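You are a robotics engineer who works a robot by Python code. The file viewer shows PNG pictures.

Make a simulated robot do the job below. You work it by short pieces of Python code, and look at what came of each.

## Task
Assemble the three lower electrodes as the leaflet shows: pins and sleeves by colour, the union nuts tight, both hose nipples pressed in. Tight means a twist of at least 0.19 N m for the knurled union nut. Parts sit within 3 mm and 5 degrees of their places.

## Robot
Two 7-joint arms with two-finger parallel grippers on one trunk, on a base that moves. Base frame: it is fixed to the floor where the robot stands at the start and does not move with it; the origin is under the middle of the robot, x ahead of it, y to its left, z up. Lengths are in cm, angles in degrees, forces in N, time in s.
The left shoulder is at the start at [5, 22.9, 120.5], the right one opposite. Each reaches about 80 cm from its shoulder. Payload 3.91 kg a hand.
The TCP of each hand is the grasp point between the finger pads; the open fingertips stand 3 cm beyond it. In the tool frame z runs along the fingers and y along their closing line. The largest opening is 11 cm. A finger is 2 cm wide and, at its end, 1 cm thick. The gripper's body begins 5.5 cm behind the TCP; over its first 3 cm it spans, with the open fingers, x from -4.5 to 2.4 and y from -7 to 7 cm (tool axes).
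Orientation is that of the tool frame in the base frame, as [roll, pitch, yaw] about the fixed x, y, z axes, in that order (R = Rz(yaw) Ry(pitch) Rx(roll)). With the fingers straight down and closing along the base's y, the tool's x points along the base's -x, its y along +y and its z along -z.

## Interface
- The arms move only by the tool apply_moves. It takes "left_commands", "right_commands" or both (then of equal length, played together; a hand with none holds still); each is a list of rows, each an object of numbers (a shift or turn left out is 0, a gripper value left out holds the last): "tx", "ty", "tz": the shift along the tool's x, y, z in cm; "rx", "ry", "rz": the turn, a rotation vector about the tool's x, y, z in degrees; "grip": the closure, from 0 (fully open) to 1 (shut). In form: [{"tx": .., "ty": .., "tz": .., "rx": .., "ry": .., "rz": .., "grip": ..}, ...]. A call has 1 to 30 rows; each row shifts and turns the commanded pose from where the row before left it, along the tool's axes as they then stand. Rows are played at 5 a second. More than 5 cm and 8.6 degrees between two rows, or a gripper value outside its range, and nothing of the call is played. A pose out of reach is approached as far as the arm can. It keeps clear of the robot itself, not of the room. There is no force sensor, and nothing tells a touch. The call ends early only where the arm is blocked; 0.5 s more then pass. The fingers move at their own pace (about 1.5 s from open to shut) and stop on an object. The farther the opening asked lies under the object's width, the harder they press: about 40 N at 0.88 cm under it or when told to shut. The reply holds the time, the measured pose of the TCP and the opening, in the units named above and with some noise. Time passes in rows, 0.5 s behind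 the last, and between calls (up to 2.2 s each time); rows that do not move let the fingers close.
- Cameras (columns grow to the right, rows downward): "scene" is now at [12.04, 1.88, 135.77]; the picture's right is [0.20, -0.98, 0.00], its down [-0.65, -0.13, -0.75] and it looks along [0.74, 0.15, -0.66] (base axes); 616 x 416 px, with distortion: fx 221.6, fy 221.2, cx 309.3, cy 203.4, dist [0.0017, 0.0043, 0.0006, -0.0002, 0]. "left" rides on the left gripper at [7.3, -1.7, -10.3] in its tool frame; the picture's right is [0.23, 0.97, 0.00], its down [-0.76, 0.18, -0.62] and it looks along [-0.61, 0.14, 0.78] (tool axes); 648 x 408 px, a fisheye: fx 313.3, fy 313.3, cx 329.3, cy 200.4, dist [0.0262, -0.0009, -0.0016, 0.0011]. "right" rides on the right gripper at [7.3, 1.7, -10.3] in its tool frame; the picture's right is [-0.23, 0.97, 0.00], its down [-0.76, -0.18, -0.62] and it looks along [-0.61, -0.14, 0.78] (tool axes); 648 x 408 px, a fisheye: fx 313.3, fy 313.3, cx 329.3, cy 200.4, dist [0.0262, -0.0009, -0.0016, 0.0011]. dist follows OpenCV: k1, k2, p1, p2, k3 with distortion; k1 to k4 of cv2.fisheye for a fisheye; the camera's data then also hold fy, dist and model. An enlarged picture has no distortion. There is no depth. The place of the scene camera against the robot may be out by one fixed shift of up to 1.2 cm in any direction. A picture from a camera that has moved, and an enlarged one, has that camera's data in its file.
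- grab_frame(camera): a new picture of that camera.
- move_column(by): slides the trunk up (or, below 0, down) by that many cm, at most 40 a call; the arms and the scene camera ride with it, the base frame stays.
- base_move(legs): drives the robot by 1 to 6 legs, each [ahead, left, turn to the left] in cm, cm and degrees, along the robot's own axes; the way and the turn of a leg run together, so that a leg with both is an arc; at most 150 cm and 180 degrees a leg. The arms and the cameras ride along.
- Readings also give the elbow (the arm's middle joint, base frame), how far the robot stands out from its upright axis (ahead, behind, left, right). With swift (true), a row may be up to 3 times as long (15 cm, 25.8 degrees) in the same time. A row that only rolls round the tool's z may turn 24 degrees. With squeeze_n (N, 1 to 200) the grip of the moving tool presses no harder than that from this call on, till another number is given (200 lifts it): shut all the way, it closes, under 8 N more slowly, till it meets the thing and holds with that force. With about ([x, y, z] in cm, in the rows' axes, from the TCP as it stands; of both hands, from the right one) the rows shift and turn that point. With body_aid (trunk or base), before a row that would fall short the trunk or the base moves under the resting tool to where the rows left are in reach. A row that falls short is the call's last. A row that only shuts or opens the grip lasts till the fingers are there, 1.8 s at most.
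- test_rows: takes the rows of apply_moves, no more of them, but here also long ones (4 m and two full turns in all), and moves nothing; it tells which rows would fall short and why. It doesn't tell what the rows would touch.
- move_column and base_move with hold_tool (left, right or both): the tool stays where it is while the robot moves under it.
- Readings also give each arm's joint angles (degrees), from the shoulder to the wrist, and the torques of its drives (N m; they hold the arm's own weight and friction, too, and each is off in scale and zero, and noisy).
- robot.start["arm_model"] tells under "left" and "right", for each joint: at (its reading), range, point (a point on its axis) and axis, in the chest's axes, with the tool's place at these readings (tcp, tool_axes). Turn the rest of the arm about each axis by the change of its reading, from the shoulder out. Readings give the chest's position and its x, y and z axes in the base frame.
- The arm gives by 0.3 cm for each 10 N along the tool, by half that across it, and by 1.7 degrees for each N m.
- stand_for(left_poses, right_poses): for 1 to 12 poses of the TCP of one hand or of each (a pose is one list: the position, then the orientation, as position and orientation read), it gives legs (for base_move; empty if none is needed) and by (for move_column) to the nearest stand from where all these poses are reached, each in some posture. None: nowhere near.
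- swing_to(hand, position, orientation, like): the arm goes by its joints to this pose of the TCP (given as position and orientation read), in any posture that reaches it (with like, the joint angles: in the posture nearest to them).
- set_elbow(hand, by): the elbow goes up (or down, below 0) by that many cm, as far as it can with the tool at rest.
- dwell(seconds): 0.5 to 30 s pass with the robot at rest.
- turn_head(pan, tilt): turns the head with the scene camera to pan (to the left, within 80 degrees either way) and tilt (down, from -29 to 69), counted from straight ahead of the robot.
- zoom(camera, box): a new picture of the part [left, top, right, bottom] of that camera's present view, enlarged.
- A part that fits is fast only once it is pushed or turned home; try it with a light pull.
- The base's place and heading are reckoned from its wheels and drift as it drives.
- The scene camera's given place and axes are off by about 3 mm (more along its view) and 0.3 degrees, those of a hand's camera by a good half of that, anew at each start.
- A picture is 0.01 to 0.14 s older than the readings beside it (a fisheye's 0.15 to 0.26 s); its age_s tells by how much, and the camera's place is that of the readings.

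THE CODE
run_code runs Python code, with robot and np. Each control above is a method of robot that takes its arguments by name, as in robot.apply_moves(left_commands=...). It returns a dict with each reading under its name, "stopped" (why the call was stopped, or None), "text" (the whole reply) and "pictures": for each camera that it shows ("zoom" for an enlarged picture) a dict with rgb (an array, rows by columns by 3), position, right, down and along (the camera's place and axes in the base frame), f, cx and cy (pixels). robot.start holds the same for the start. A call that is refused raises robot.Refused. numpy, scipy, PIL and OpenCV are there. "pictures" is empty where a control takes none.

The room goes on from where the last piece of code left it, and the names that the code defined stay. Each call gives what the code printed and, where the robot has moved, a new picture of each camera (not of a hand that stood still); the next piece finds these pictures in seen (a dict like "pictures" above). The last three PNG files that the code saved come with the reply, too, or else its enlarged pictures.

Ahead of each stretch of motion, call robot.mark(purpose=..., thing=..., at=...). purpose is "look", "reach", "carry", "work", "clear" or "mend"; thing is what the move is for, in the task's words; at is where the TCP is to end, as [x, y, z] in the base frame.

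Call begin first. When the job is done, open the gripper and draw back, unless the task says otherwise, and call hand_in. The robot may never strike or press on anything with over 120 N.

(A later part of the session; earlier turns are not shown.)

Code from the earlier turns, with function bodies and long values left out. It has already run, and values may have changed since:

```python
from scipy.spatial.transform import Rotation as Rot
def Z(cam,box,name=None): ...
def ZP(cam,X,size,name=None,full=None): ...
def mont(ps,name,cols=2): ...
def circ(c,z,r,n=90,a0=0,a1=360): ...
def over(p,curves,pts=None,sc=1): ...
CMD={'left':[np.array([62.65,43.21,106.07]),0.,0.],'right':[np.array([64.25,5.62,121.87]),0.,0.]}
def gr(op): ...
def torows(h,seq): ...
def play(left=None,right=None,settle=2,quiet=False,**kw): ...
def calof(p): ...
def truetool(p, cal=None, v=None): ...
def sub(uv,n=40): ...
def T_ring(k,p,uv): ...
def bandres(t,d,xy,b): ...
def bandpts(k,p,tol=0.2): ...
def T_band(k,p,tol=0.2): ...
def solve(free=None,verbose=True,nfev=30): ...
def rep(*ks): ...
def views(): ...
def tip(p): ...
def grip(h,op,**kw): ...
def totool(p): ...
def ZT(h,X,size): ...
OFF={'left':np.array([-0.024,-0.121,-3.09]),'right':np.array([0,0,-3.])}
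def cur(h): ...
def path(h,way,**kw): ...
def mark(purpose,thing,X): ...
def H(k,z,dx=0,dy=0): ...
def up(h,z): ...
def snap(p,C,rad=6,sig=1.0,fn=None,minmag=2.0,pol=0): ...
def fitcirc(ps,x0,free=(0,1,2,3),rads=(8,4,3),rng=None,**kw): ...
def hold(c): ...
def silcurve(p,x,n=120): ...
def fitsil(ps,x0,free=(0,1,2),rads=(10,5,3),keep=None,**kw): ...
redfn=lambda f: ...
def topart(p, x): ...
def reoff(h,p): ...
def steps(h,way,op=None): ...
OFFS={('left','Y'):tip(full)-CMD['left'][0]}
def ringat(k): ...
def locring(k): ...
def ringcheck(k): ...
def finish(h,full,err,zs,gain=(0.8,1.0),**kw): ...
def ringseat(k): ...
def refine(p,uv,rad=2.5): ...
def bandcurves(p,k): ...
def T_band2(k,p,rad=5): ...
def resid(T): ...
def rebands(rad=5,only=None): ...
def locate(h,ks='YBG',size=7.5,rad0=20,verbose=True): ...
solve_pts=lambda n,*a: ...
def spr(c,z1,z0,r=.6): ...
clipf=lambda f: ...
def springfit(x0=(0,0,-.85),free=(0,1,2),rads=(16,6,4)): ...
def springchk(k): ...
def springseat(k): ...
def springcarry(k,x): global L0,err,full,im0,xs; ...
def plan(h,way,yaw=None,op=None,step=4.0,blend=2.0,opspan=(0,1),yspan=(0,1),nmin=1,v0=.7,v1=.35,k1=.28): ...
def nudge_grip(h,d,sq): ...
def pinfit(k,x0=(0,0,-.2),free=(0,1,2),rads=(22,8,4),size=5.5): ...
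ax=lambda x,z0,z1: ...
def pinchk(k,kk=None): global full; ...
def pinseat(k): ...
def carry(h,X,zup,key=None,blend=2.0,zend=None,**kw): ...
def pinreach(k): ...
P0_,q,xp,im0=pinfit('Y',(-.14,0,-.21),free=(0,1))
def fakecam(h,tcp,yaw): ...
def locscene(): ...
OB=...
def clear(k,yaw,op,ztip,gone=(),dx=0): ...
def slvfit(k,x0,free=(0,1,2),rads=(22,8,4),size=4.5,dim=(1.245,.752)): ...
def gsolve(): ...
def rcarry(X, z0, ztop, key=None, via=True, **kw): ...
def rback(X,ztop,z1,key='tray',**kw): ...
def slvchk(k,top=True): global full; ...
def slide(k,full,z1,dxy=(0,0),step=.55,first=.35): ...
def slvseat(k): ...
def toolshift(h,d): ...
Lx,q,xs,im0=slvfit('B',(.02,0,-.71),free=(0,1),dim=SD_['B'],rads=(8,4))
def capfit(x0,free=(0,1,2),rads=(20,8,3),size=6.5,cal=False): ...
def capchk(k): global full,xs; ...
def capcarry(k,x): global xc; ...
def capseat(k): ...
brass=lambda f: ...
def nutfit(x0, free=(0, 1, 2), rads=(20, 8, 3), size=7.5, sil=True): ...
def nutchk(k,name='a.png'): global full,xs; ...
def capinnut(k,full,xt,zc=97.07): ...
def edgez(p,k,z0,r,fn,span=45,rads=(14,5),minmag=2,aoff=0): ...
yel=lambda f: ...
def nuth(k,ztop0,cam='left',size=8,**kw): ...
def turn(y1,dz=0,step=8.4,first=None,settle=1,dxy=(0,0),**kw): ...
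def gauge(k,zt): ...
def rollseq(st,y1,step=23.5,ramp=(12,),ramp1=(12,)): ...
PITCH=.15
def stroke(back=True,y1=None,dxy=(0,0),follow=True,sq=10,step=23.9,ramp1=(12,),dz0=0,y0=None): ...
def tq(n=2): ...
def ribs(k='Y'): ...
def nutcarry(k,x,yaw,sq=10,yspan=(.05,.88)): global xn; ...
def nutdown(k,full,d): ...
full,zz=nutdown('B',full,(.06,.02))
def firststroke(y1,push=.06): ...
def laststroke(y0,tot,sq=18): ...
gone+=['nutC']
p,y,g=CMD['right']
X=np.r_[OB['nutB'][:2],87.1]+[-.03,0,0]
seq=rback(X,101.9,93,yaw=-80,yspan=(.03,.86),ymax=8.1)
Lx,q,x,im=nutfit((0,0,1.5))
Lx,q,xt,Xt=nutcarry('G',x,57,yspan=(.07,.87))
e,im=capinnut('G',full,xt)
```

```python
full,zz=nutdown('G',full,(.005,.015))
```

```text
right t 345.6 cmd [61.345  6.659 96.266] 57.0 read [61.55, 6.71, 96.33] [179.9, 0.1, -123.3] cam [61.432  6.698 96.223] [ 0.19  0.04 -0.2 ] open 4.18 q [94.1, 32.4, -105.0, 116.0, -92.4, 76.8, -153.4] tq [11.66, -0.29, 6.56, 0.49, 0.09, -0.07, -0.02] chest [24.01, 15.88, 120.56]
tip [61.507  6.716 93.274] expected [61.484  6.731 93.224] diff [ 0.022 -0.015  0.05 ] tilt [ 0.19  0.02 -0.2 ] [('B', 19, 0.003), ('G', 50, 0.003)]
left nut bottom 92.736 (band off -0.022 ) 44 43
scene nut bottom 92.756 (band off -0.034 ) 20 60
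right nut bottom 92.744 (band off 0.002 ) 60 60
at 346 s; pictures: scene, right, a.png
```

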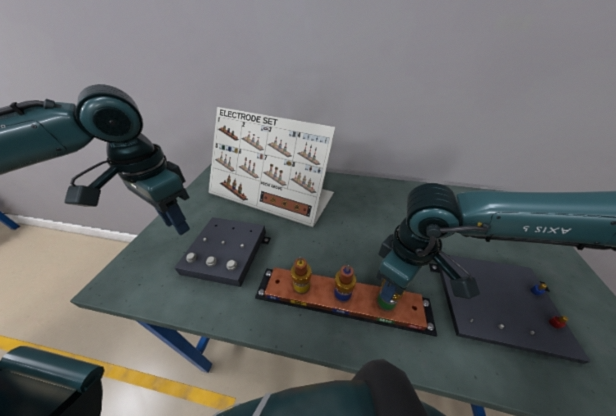

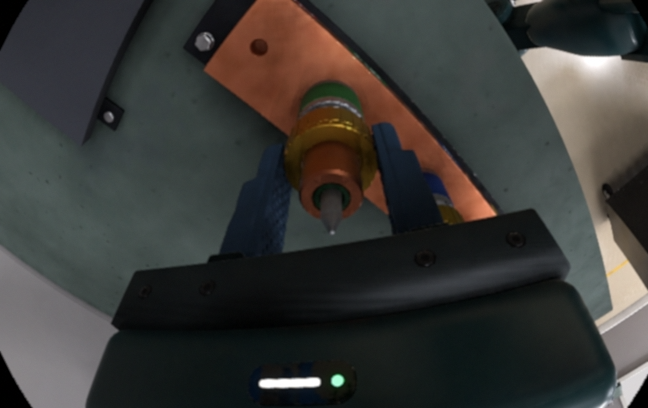

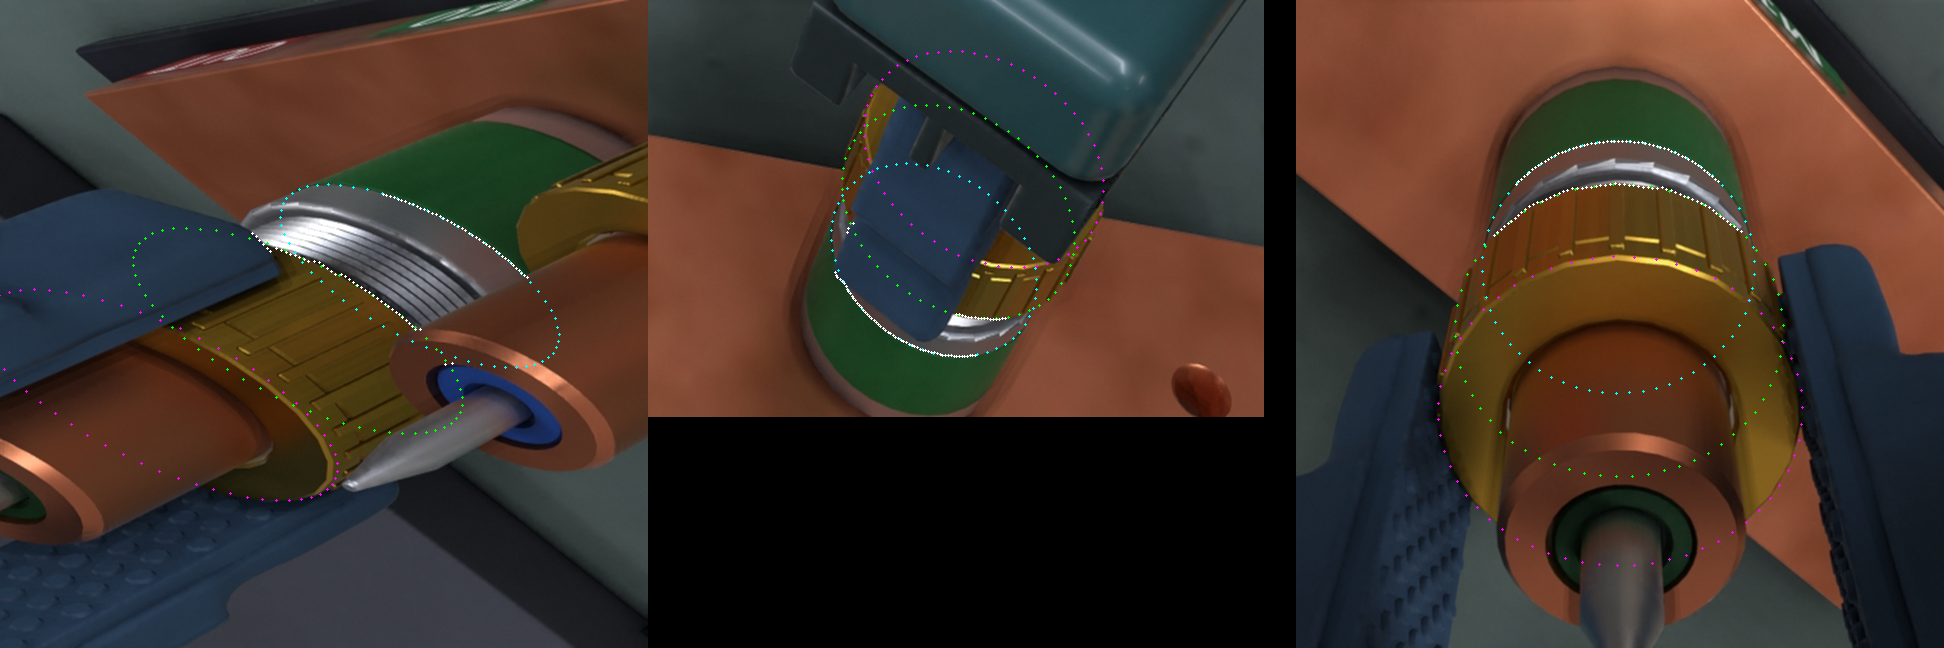

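```python
Y0,Y1=57,-251
mark('work','union nut',cur('right')-[0,0,.65])
z0=92.74;r=firststroke(Y1);z,im=nuth('G',94.62);ims=[im]
if z0-z>.09 and abs(r['right_joint torques'][6])<.13:
    for i in range(3):
        z0=z;r=stroke();z,im=nuth('G',z0+2-.13);ims.append(im)
        if z0-z<.1 or abs(r['right_joint torques'][6])>.13: break
mont(ims,'a.png',2)
```

```text
t 349.7 z [61.53, 6.8, 96.16] yaw -71.3 open 4.2 q7 154.5 tq [0.43, 0.17, 0.2, -0.08]
left nut bottom 92.611 (band off 0.022 ) 45 42
t 357.3 z [61.53, 6.7, 95.92] yaw -71.2 cmd -71.0 open 4.18 q7 154.4 tq [0.65, -0.17, 0.03, 0.06]
left nut bottom 92.492 (band off -0.077 ) 45 42
t 364.9 z [61.55, 6.78, 95.91] yaw -71.5 cmd -71.0 open 4.27 q7 154.6 tq [0.61, -0.06, 0.08, 0.02]
left nut bottom 92.361 (band off -0.03 ) 43 42
t 372.5 z [61.53, 6.76, 95.74] yaw -71.3 cmd -71.0 open 4.29 q7 154.7 tq [0.84, -0.08, -0.03, 0.05]
left nut bottom 92.232 (band off -0.082 ) 41 42
at 372 s; pictures: scene, right, a.png
```

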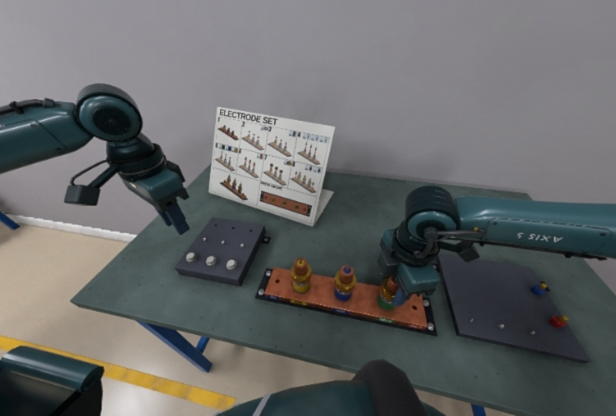

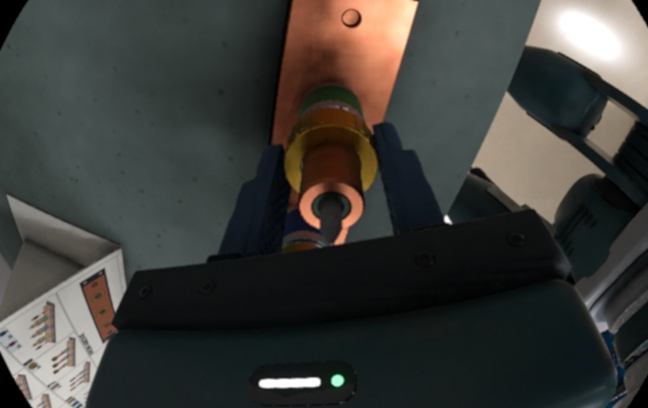

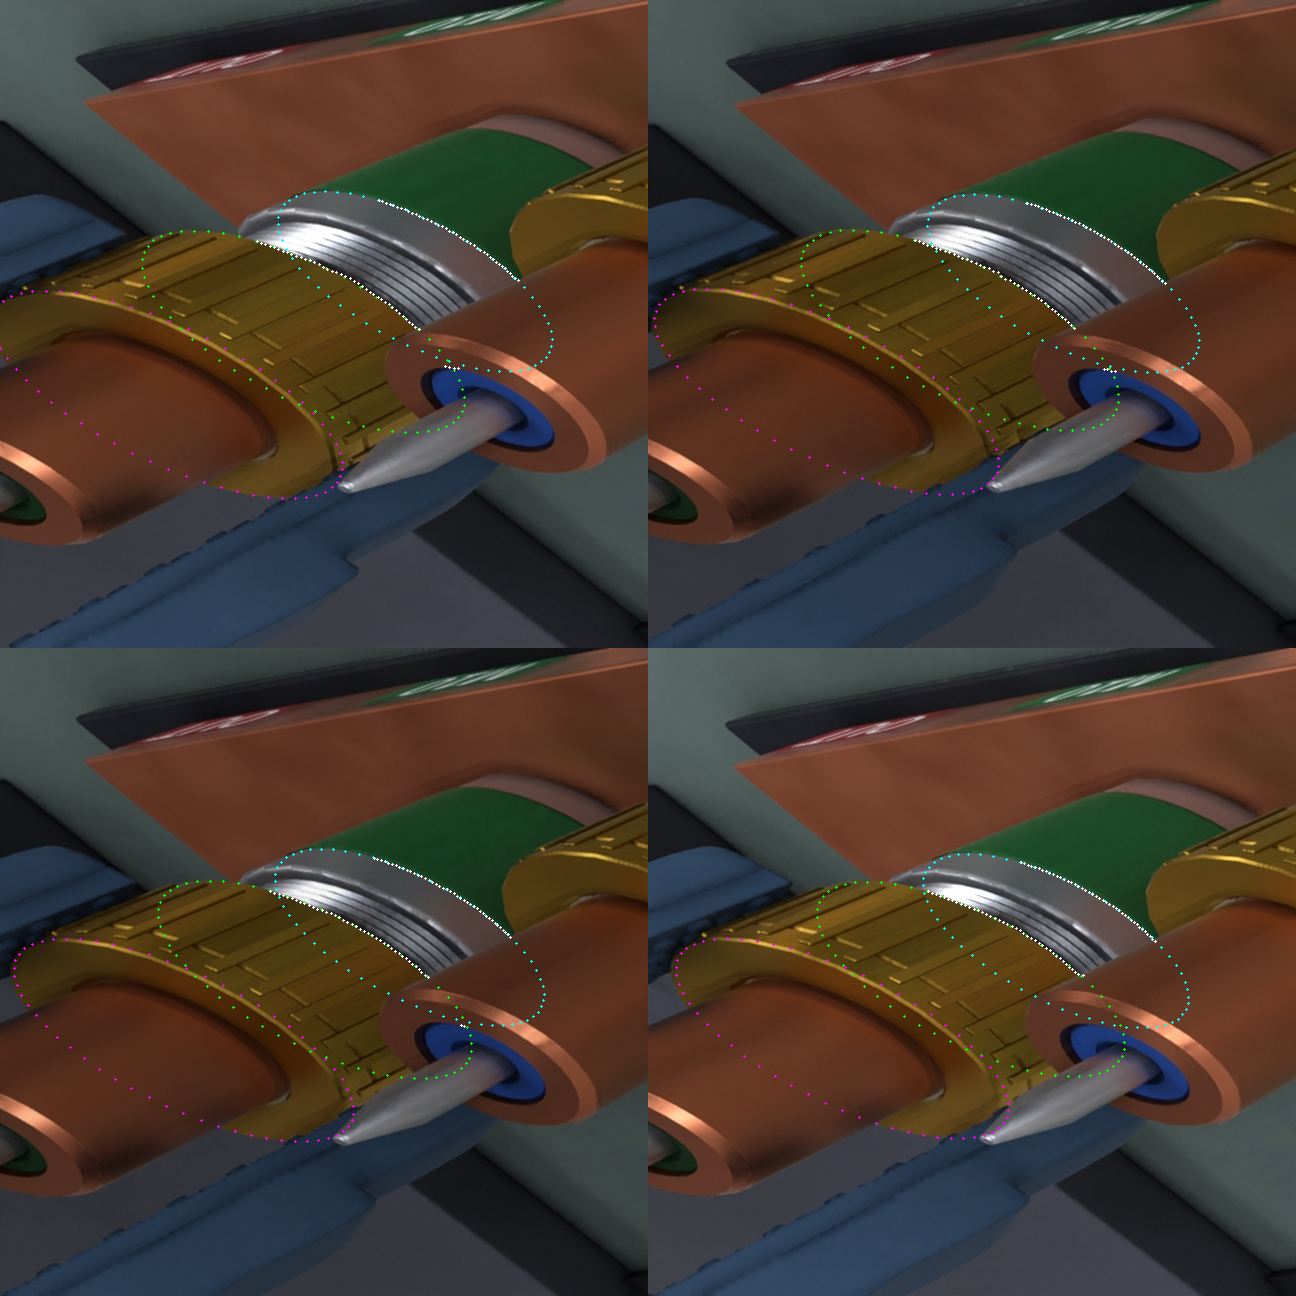

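```python
r=laststroke(30,242)
z,im=nuth('G',94.14);mont([im,ZT('right',[0,0,1.0],6.5)],'a.png',2)
```

```text
15 16
t 380.6 z [61.66, 6.71, 95.45] yaw -31.8 cmd -32.0 open 4.17 q7 115.2 tq [-0.09, -0.19, 0.01, 0.37]
left nut bottom 92.138 (band off -0.017 ) 42 43
at 381 s; pictures: scene, right, a.png
```

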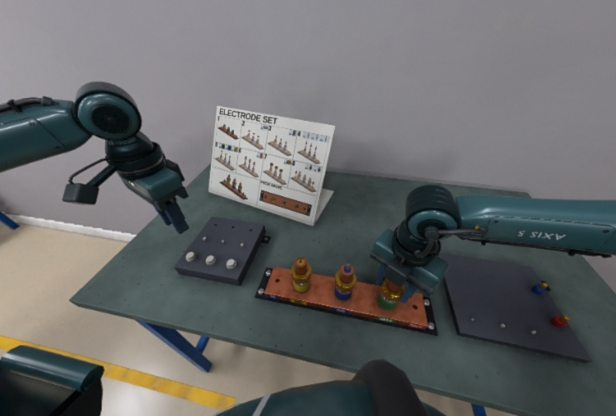

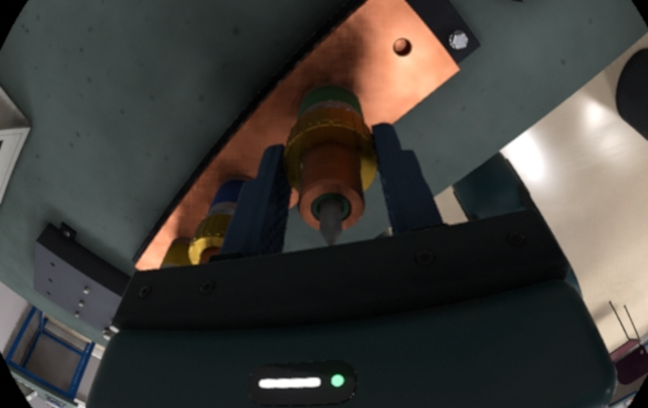

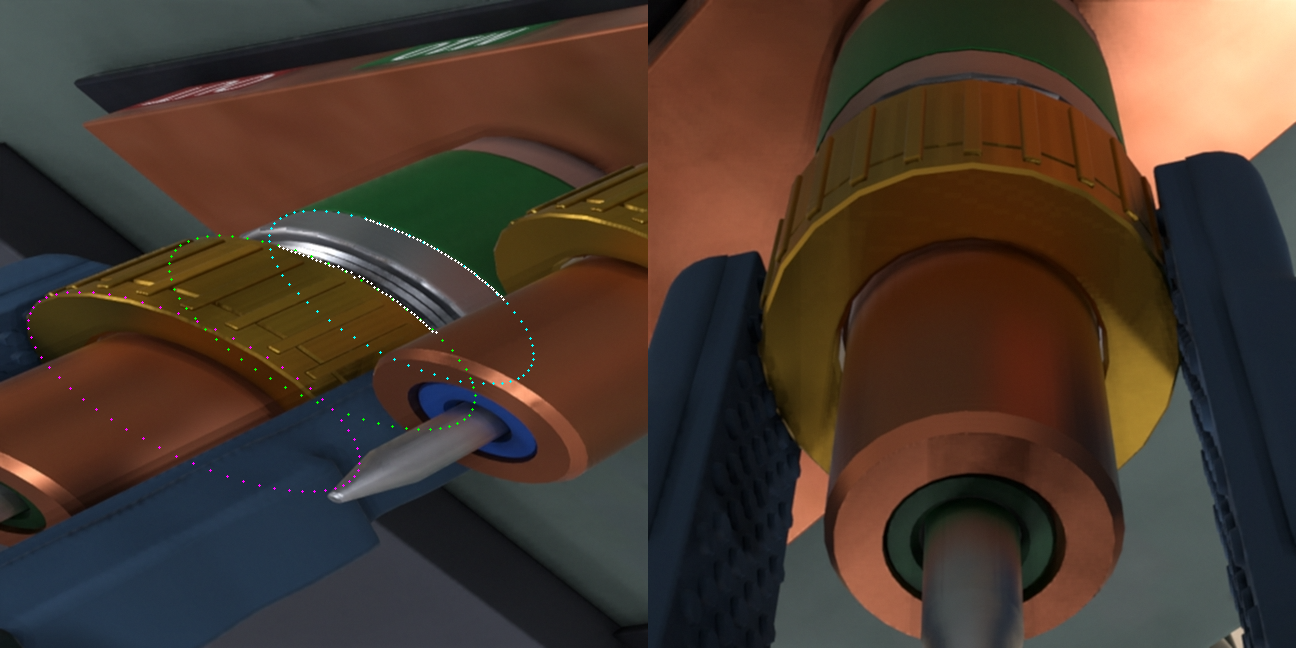

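```python
mark('clear','union nut',up('right',101.7))
p,y,g=CMD['right']
r=play(right=[(p,y,gr(5.4))],settle=1,quiet=True)
z,im0=nuth('G',94.14)
full,ims=locate('right')
HO={'R':np.array([61.535,.738]),'B':np.array([61.46,31.70])}
ph=ZP('right',np.r_[HO['R'],87.45],3.2,full=full)
y,e,ob=fitcirc([ph],[*HO['R'],87.45,.5],free=(0,1,3),rads=(20,8,4),minmag=2);print(y,e,len(ob[0][1]))
ps=ZP('scene',np.r_[HO['R'],87.45],3.5);ps2=ZP('scene',np.r_[HO['B'],87.45],3.5)
mont([over(ph,[circ(y,y[2],y[3],40)]),ph,ps,ps2,Z('scene',[302,166,324,181])],'a.png',3)
```

```text
left nut bottom 92.138 (band off -0.032 ) 41 43
tip [61.506  6.743 92.649] expected [61.484  6.731 92.558] diff [0.022 0.012 0.092] tilt [-0.06 -0.07 -0.21] [('Y', 22, 0.007), ('B', 19, 0.006), ('G', 49, 0.003)]
[61.502  0.739 87.45   0.575] 0.0011925978819362082 72
at 381 s; pictures: scene, right, a.png
```

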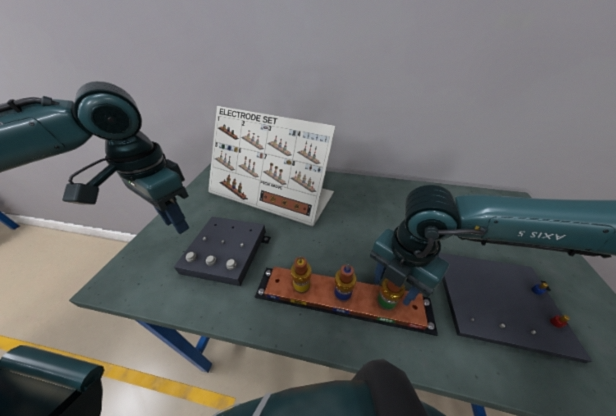

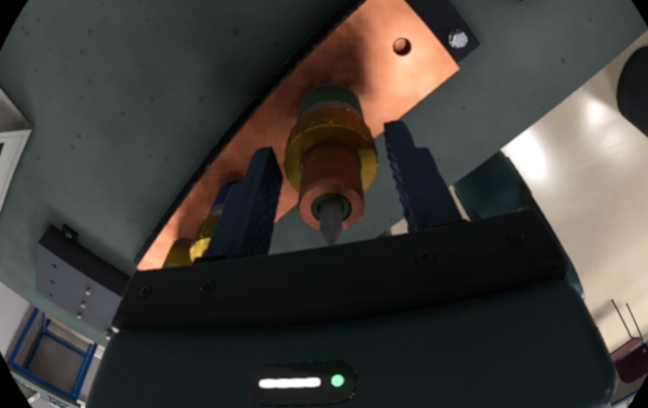

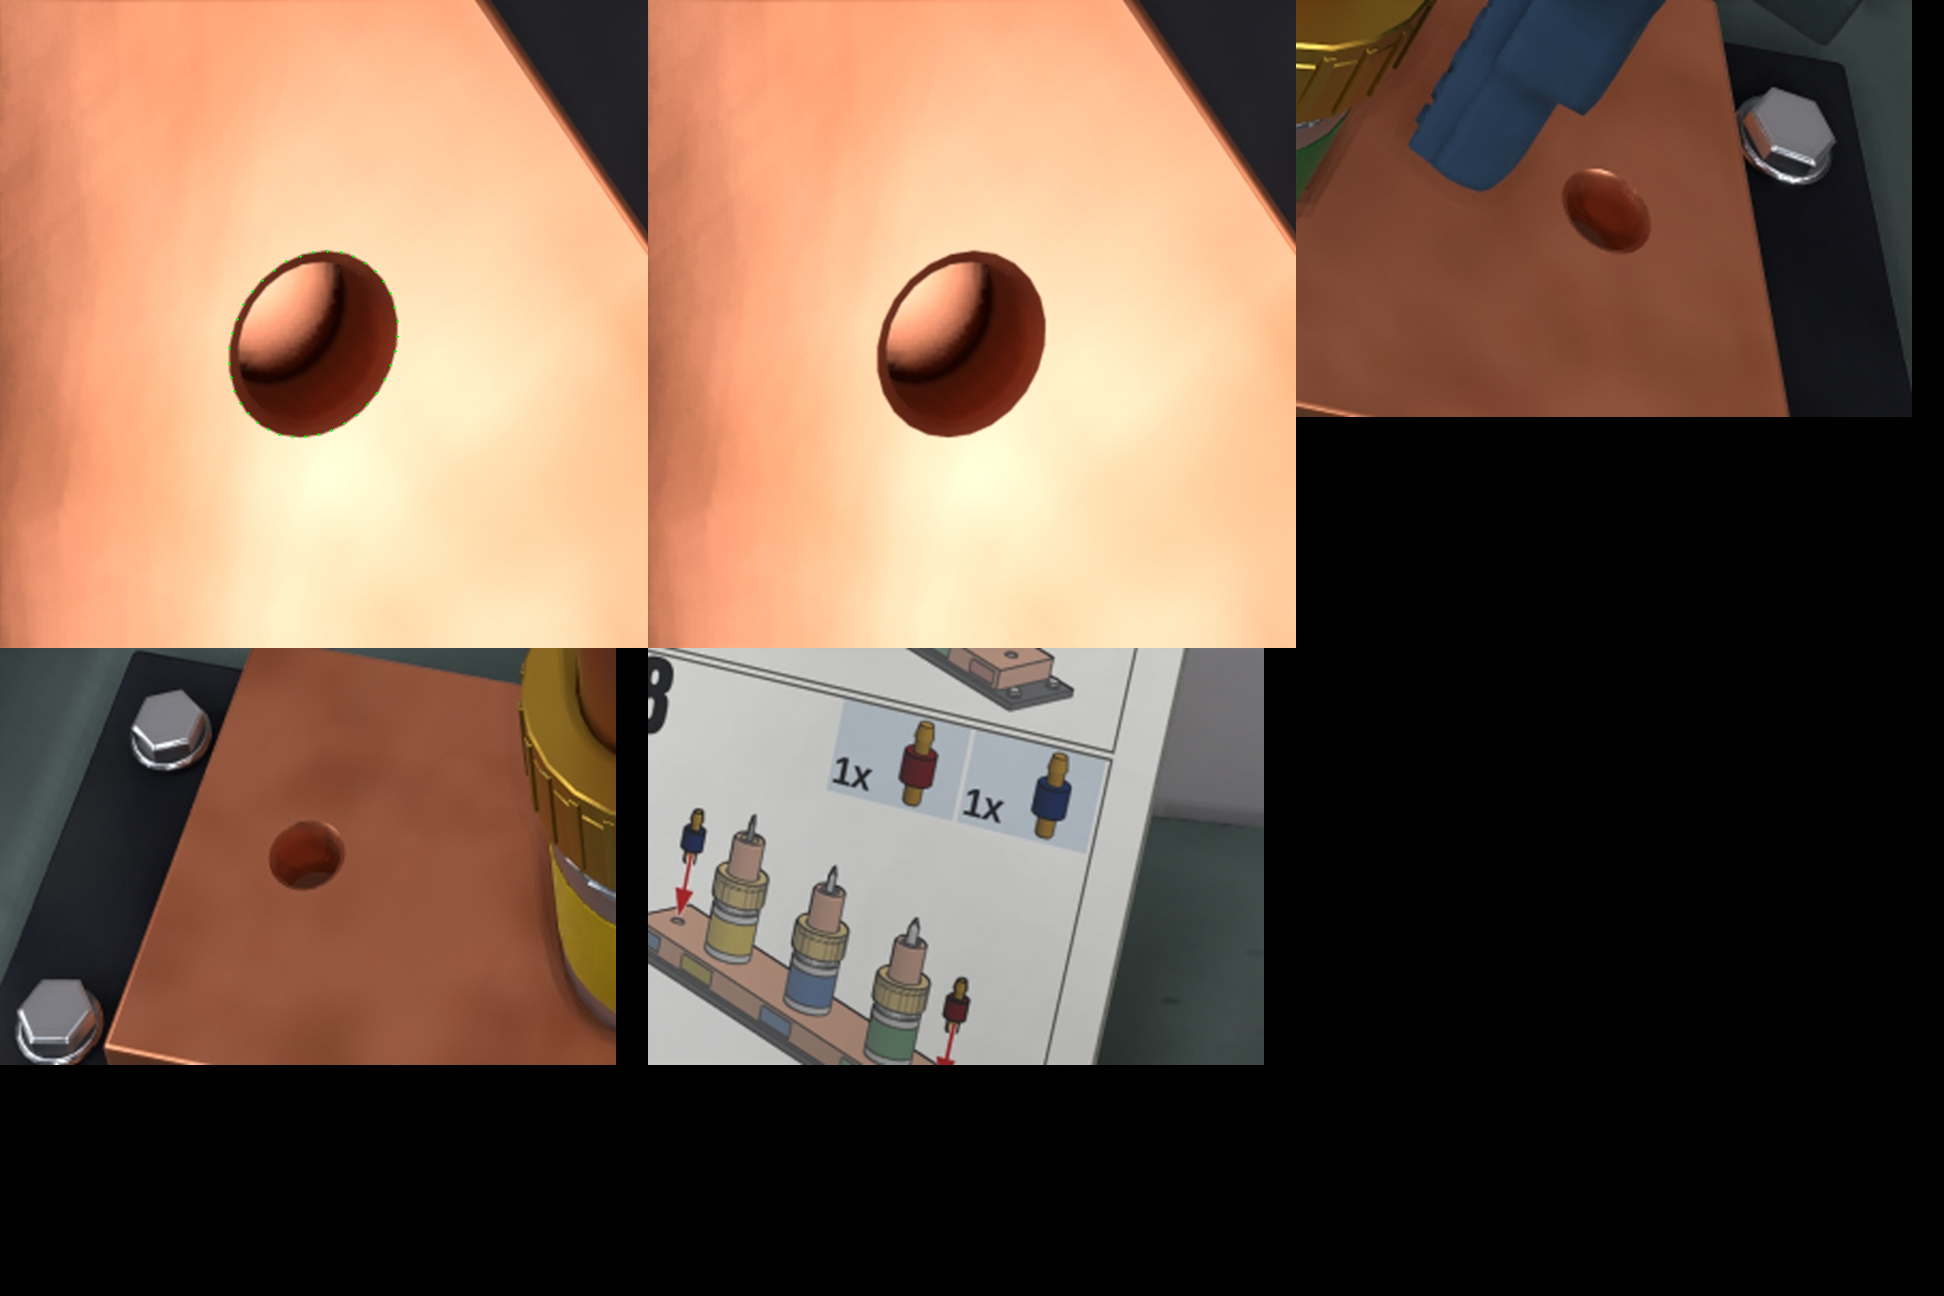

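```python
HO['R']=np.array([61.52,.74]);RIM=.575
X=np.r_[OB['nipR'][:2],87.03]+[-.02,0,0];mark('reach','red hose nipple',X)
seq=rback(X,101.0,93,yaw=-120,yspan=(.08,.8),op=3.0,opspan=(.3,.7),ymax=8)
print(len(seq),max(abs(r['rz']) for r in torows('right',seq)))
play(right=seq)
Lx,q,x,im=slvfit('R',(0,0,-.45),dim=(1.515,.898),size=5);mont([im,Lx,ZP('scene',X+[0,0,1],8)],'a.png',3)
```

```text
23 7.752021344278177
right t 386.5 cmd [ 64.592 -27.29   90.05 ] -120.0 read [64.64, -27.11, 90.18] [-180.0, 0.2, 59.8] cam [ 64.35  -27.264  90.131] [-0.23  0.22 -0.18] open 3.04 q [81.5, 76.3, -101.3, 99.3, -95.5, 71.4, -35.8] tq [8.16, 2.2, 6.16, 0.79, -0.02, 0.01, -0.01] chest [24.07, 15.89, 120.72]
part in hand [ 0.053  0.024 -0.535  1.515  0.898] 0.0032 85
at 387 s; pictures: scene, right, a.png
```

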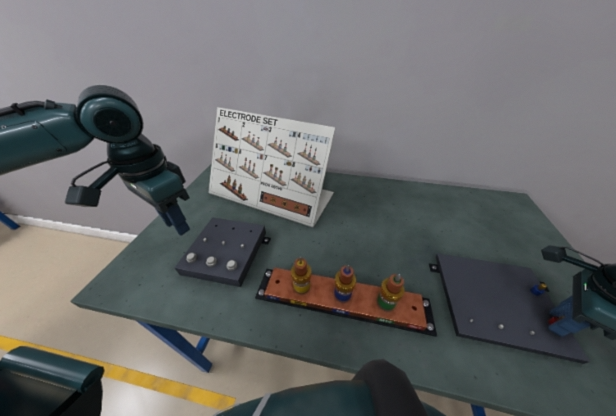

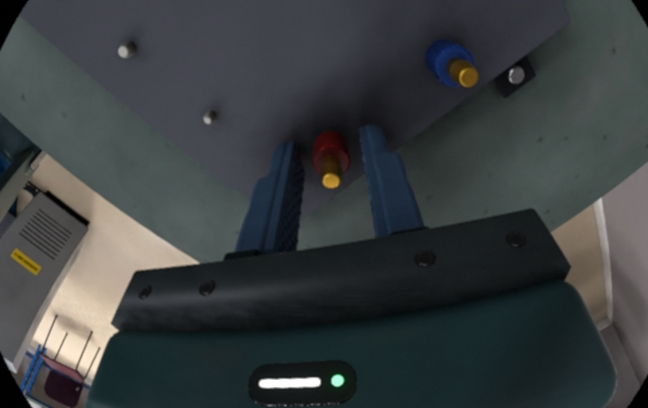

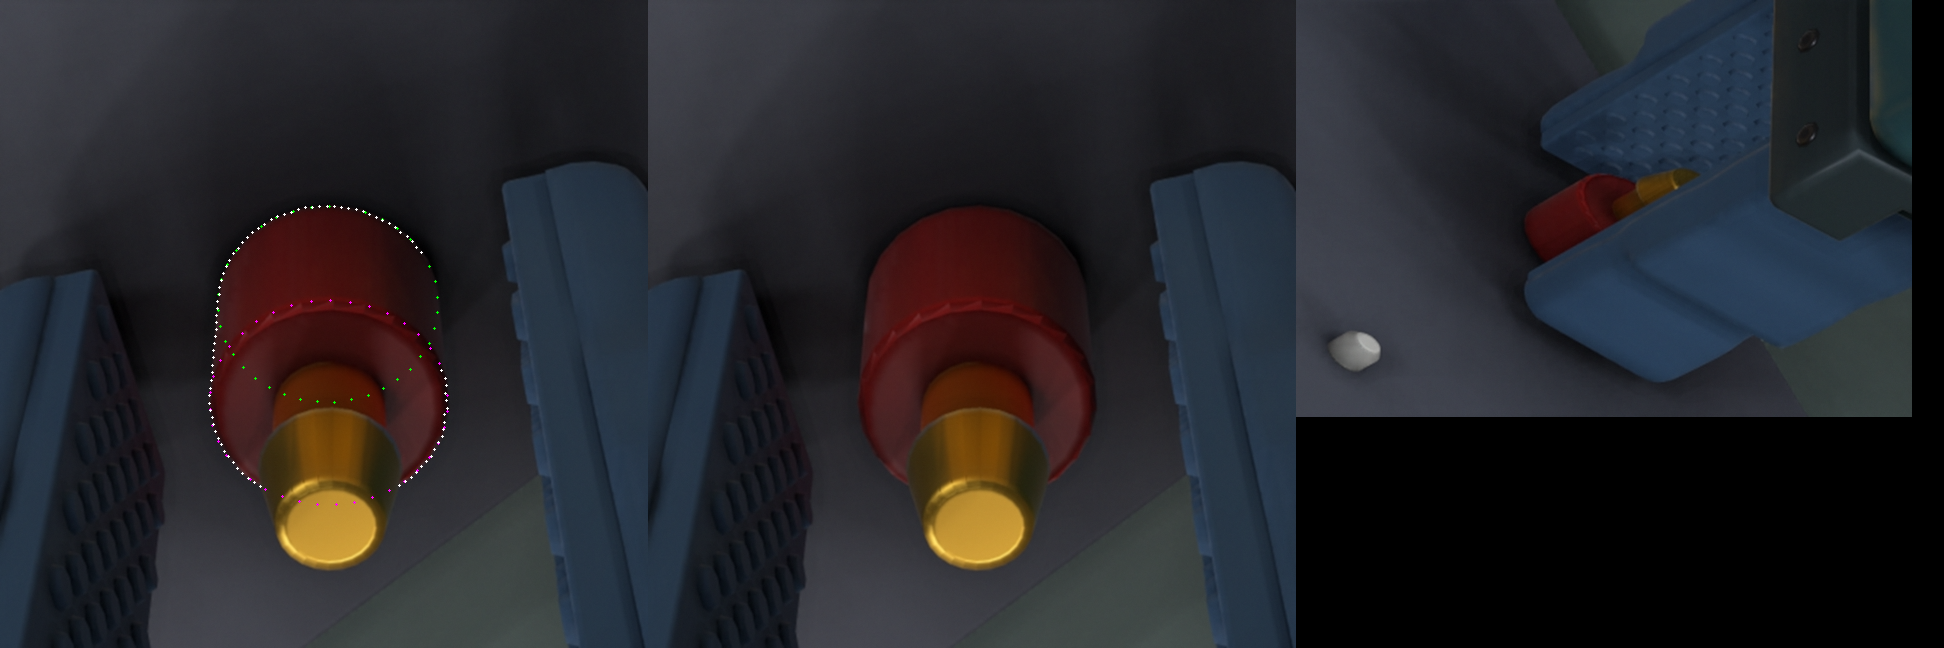

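```python
def nipfit(c,x0,free=(0,1),rads=(8,3),size=5):
    return slvfit(c,x0[:3],free=free,rads=rads,dim=(1.515,.898),size=size)
def nipchk(c,hole=True):
    global full,xs
    full,ims=locate('right')
    Lx,q,xt,im=nipfit(c,xp,size=5.5);xs=xt.copy()
    t,R=truetool(full);F=np.diag([-1.,1,-1]);hc=F@(R.T@(np.r_[HO[c],87.45]-t)-[0,0,3.])
    Xb=topart(full,xt);print('body foot',Xb,'err',Xb[:2]-HO[c],'hole in tip frame',hc)
    out=[Lx]
    if hole:
        y,e,ob=fitcirc([q],[*hc,RIM],free=(0,1),rads=(12,5,3),rng=(120,250),minmag=2)
        print('hole seen',y,round(e,4),len(ob[0][1]),'nipple-hole (base)',toolshift('right',np.r_[xt[:2]-y[:2],0]))
        out.append(over(q,[circ(y,y[2],RIM,40),circ(xt,xt[2],.898,40),circ(xt,xt[2]-1.2,.45,30)],ob[0][1]))
    else: out.append(im)
    out.append(ZP('scene',np.r_[HO[c],88.5],9));mont(out,'a.png',3);return Xb
d=np.array([x[0]*.8,x[1]*.9,0])*(np.hypot(x[0],x[1])>.07)
nudge_grip('right',toolshift('right',d),40)
Lx,q,xp,im=nipfit('R',(x[0]-d[0],0,x[2]))
OFFS['right','OUT']=np.array([.13,.08,-3.07])
X=np.r_[HO['R'],89.22-xp[2]]-Rot.from_euler('z',-120,degrees=True).apply([xp[0],xp[1],0]);mark('carry','red hose nipple',X)
play(right=carry('right',X,92.6,'OUT',blend=2.0,zend=93.2))
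Xb=nipchk('R')
```

```text
opening 1.63
part in hand [-0.015  0.007 -0.535  1.515  0.898] 0.0028 65
right t 391.4 cmd [61.376  0.65  92.825] -120.0 read [61.62, 0.73, 92.92] [180.0, 0.3, 59.8] cam [61.329  0.756 92.772] [-0.2   0.14 -0.22] open 1.63 q [84.7, 43.6, -101.4, 118.4, -100.6, 79.0, 16.2] tq [10.16, -0.07, 5.89, 0.85, -0.14, -0.1, -0.02] chest [24.07, 15.89, 120.67]
tip [61.472  0.801 89.779] expected [61.506  0.73  89.755] diff [-0.034  0.071  0.023] tilt [-0.18  0.12 -0.23] [('G', 50, 0.005)]
part in hand [-0.044  0.027 -0.535  1.515  0.898] 0.0054 17
body foot [61.516  0.824 89.243] err [-0.004  0.084] hole in tip frame [ 0.02   0.073 -2.329]
hole seen [ 0.052  0.03  -2.329  0.575] 0.0068 70 nipple-hole (base) [0.045 0.085 0.   ]
at 391 s; pictures: scene, right, a.png
```

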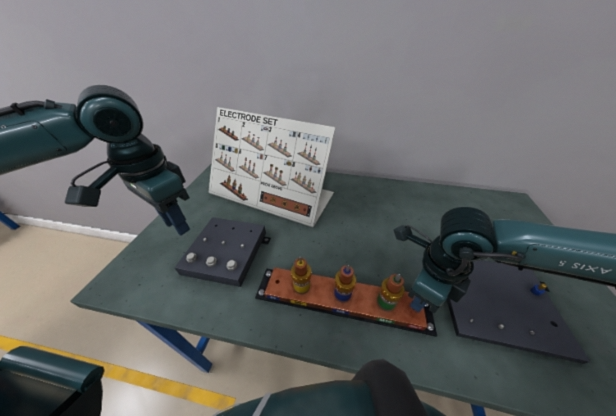

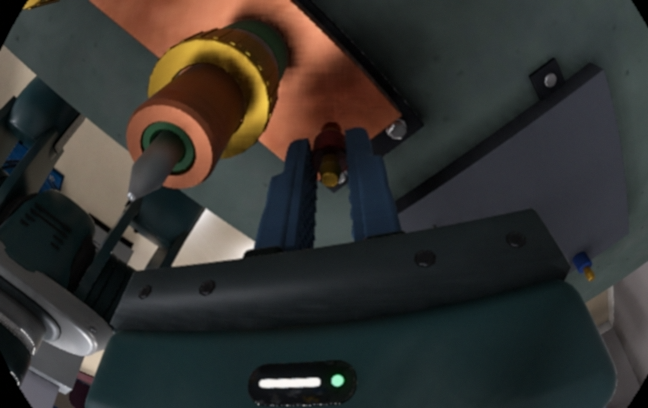

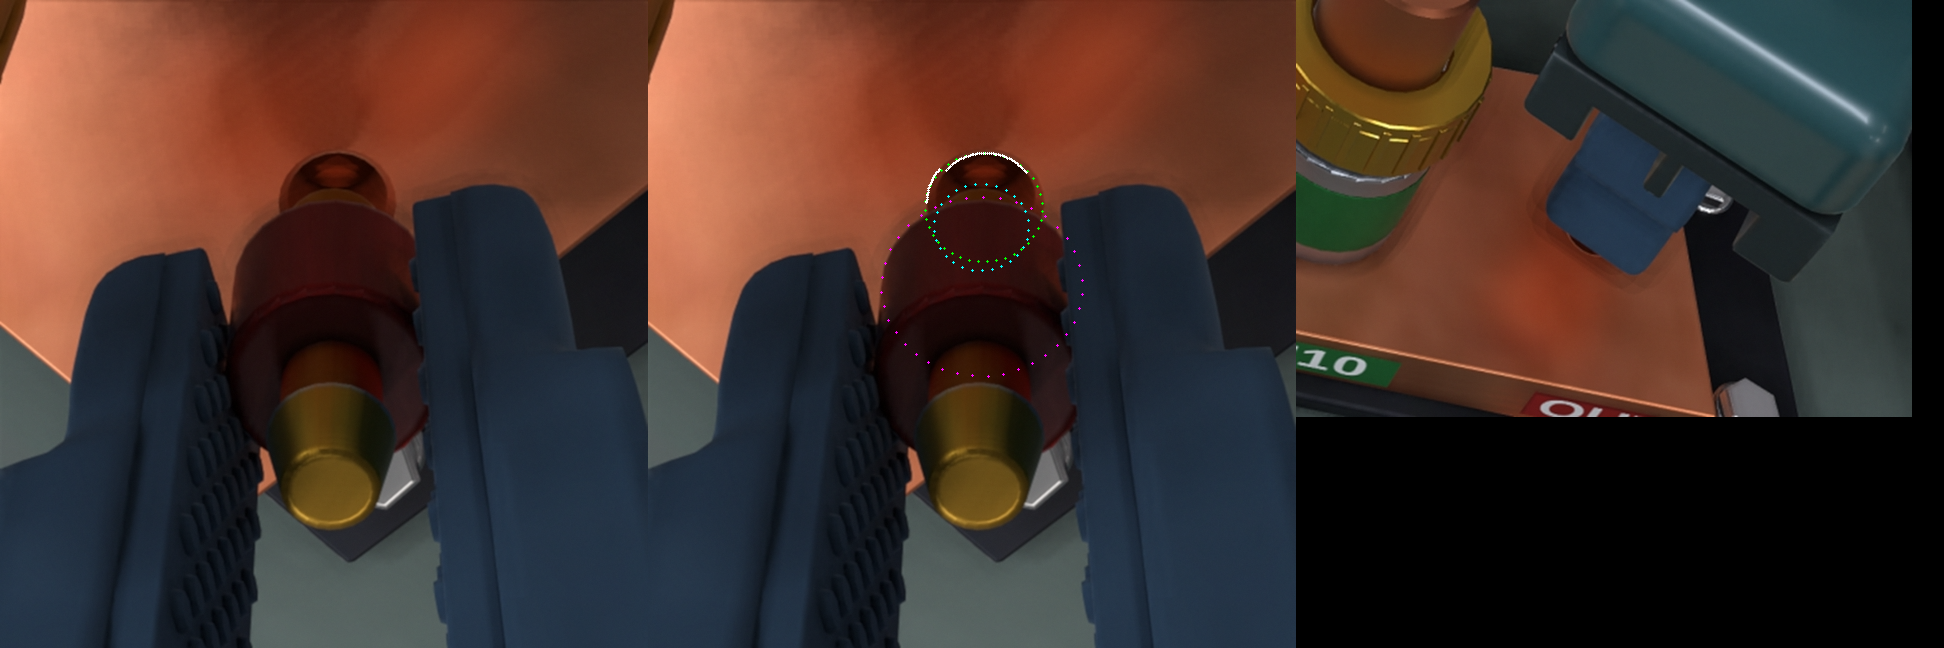

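```python
q0=q
yb0,e,ob=fitcirc([q0],[xp[0],xp[1],xp[2]+3.0,.33],free=(0,1,3),rads=(6,3),minmag=2);print('barb on tray',yb0,e)
BARB=yb0[3]
def nipchk2(c,full,hole=True):
    Lx=ZT('right',[0,0,.2],4.6);q=totool(Lx)
    yb,e,o1=fitcirc([q],[xp[0],xp[1],xp[2]+3.0,BARB],free=(0,1),rads=(6,3),minmag=1.5);print('barb',yb,round(e,4),len(o1[0][1]))
    yf,e,o2=fitcirc([q],[xp[0],xp[1],xp[2],.89],free=(0,1),rads=(6,3),rng=(115,235),minmag=1.);print('body foot',yf,round(e,4),len(o2[0][1]))
    t,R=truetool(full);F=np.diag([-1.,1,-1]);hc=F@(R.T@(np.r_[HO[c],87.45]-t)-[0,0,3.])
    cs=[circ(yb,yb[2],BARB,30),circ(yf,yf[2],.89,40),circ(xp,xp[2]-1.2,.45,30)];pts=[o1[0][1],o2[0][1]];y=None
    if hole:
        y,e,o3=fitcirc([q],[*hc,RIM],free=(0,1),rads=(10,4,3),rng=(95,245),minmag=1.5);print('hole',y,round(e,4),len(o3[0][1]),'expected',hc,'nipple-hole (base)',toolshift('right',np.r_[xp[:2]-y[:2],0]))
        cs.append(circ(y,y[2],RIM,40));pts.append(o3[0][1])
    b=lambda i:np.clip(i.astype(float)*1.5,0,255).astype(np.uint8)
    mont([b(over(q,cs,np.concatenate(pts))),b(Lx['rgb'])],'b.png',2);return yb,yf,y
yb,yf,yh=nipchk2('R',full)
```

```text
barb on tray [ 0.001 -0.006  2.465  0.343] 0.005568572022920881
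barb [0.002 0.003 2.465 0.343] 0.0078 59
body foot [-0.01  -0.002 -0.535  0.89 ] 0.0042 71
hole [ 0.049  0.022 -2.329  0.575] 0.0075 63 expected [ 0.02   0.073 -2.329] nipple-hole (base) [0.019 0.063 0.   ]
at 391 s; pictures: b.png
```

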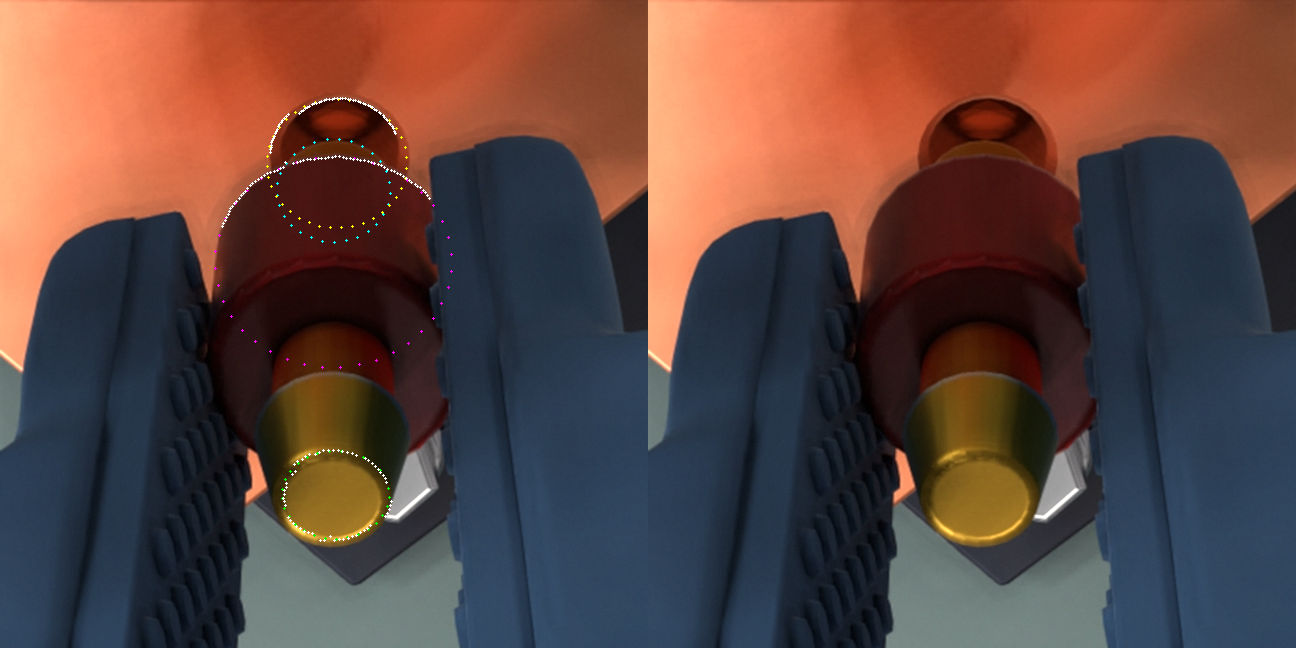

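```python
reoff('right',full);OFFS['right','OUT']=OFF['right'].copy();c=cur('right');xy=c[:2]-[.01,.045]
mark('work','red hose nipple',np.r_[xy,87.45-xp[2]])
r=play(right=steps('right',[np.r_[xy,z-xp[2]] for z in (89.1,88.9,88.7,88.5,88.3,88.05,87.8,87.6,87.45)]))
full,ims=locate('right');yb,yf,_=nipchk2('R',full,hole=False);print('foot',topart(full,xp))
mont([ZP('scene',np.r_[HO['R'],90],14),ZP('left',np.r_[HO['R'],88.5],8)],'a.png',2)
```

```text
right t 393.7 cmd [61.366  0.605 91.032] -120.0 read [61.45, 0.75, 91.06] [180.0, 0.3, 59.8] cam [61.251  0.773 91.082] [-0.25  0.2  -0.19] open 1.63 q [82.7, 43.3, -102.4, 117.3, -102.8, 77.4, 16.1] tq [10.37, 0.44, 5.49, 1.19, -0.01, -0.02, 0.0] chest [24.06, 15.9, 120.68]
tip [61.471  0.697 88.103] expected [61.462  0.756 87.985] diff [ 0.009 -0.059  0.117] tilt [-0.26  0.16 -0.19] [('G', 49, 0.005)]
barb [0.007 0.004 2.465 0.343] 0.008 54
body foot [-0.031  0.016 -0.535  0.89 ] 0.0024 70
foot [61.483  0.705 87.567]
at 394 s; pictures: scene, right, b.png, a.png
```

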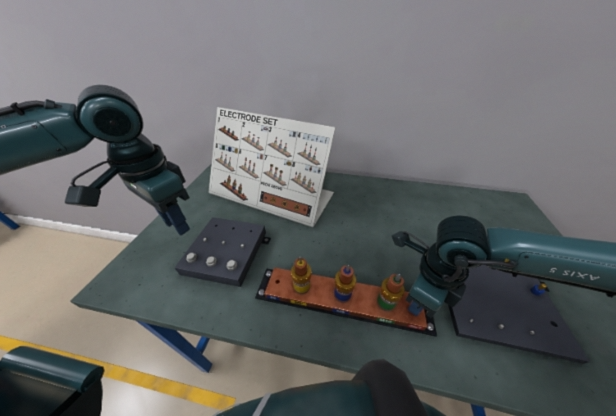

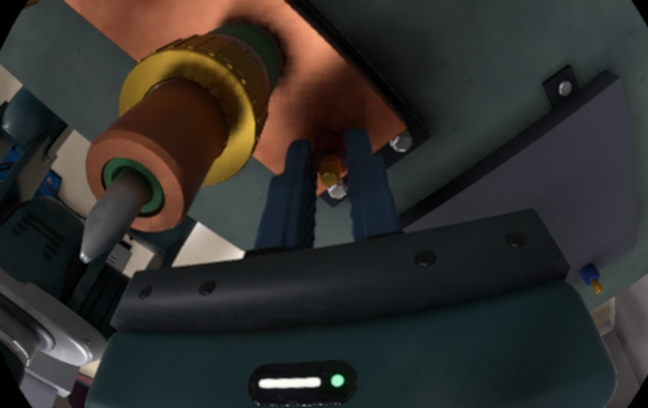

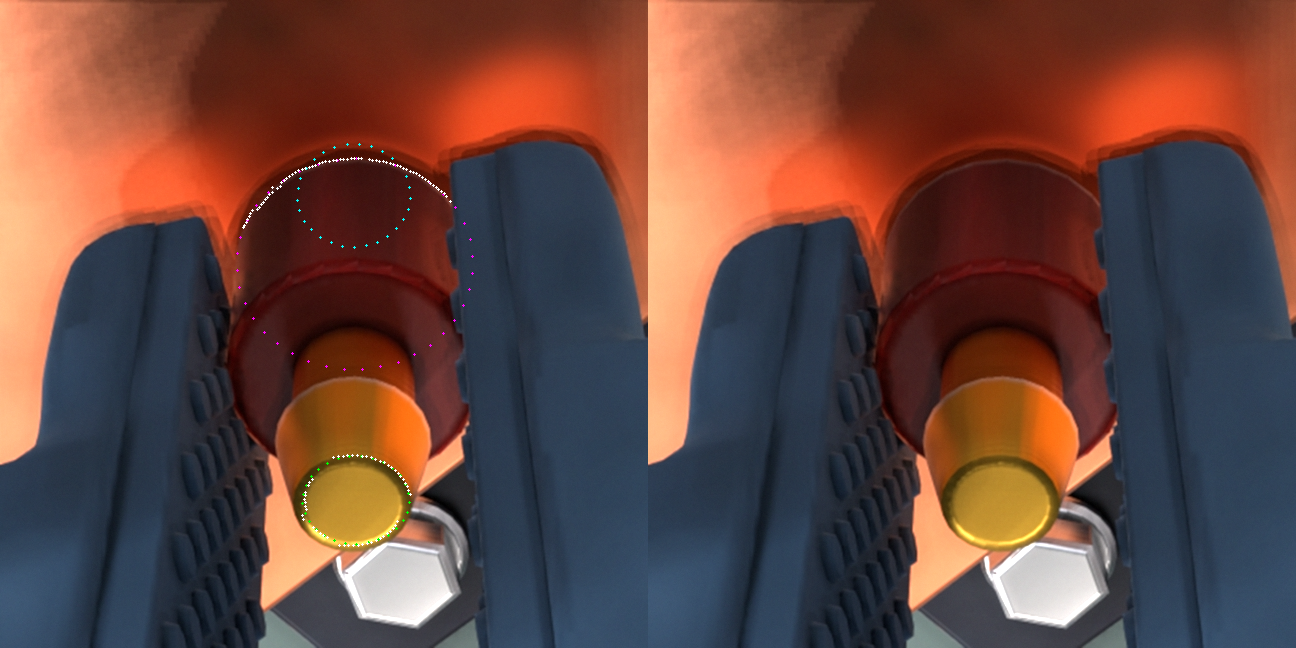

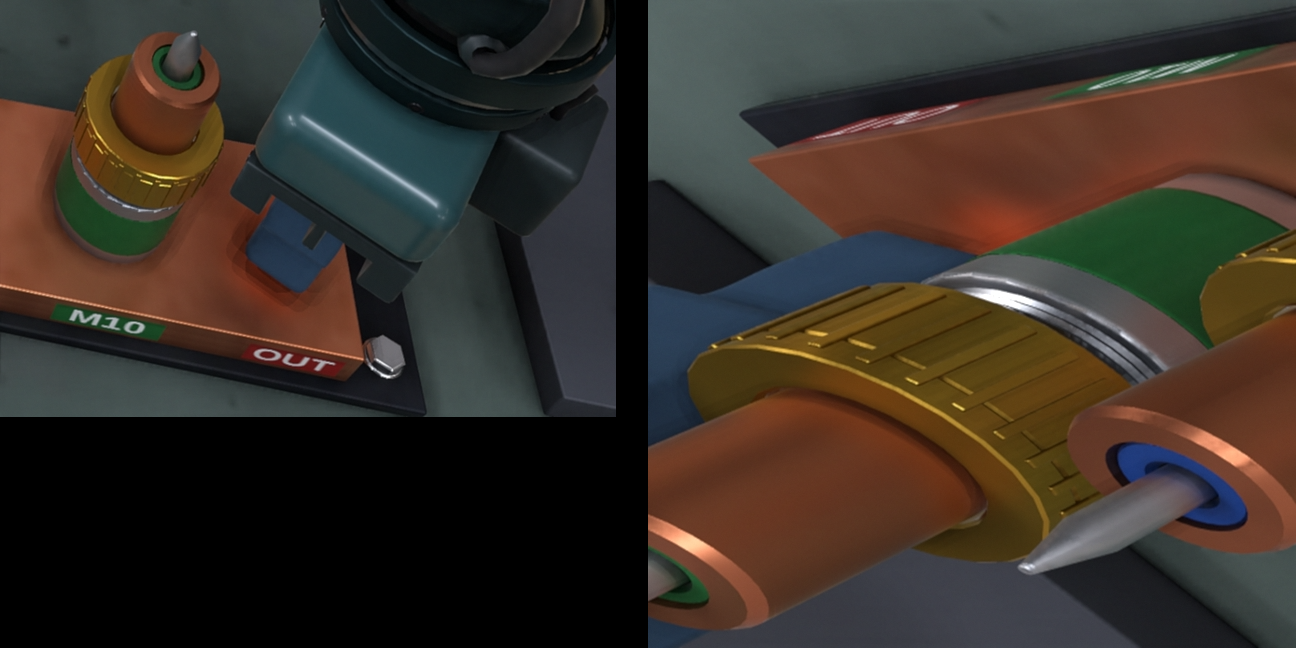

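```python
c=cur('right');z00=c[2]
r=play(right=steps('right',[np.r_[c[:2],c[2]-d] for d in (.2,.4,.6,.75)]))
full,ims=locate('right');yb,yf,_=nipchk2('R',full,hole=False);print('foot',topart(full,xp))
```

```text
right t 395.0 cmd [61.366  0.605 90.282] -120.0 read [61.53, 0.81, 90.99] [-179.9, 0.4, 59.8] cam [61.259  0.814 90.937] [-0.26  0.14 -0.22] open 1.63 q [82.5, 43.2, -102.4, 117.0, -103.0, 77.4, 16.0] tq [6.33, -0.55, 2.05, 0.47, -0.33, -0.66, -0.02] chest [23.92, 15.81, 120.67]
tip [61.479  0.708 87.972] expected [61.462  0.756 87.235] diff [ 0.017 -0.048  0.737] tilt [-0.27  0.11 -0.21] [('G', 49, 0.004)]
barb [0.001 0.003 2.465 0.343] 0.008 52
body foot [-0.027  0.008 -0.535  0.89 ] 0.0019 69
foot [61.492  0.715 87.437]
at 395 s; pictures: scene, b.png
```

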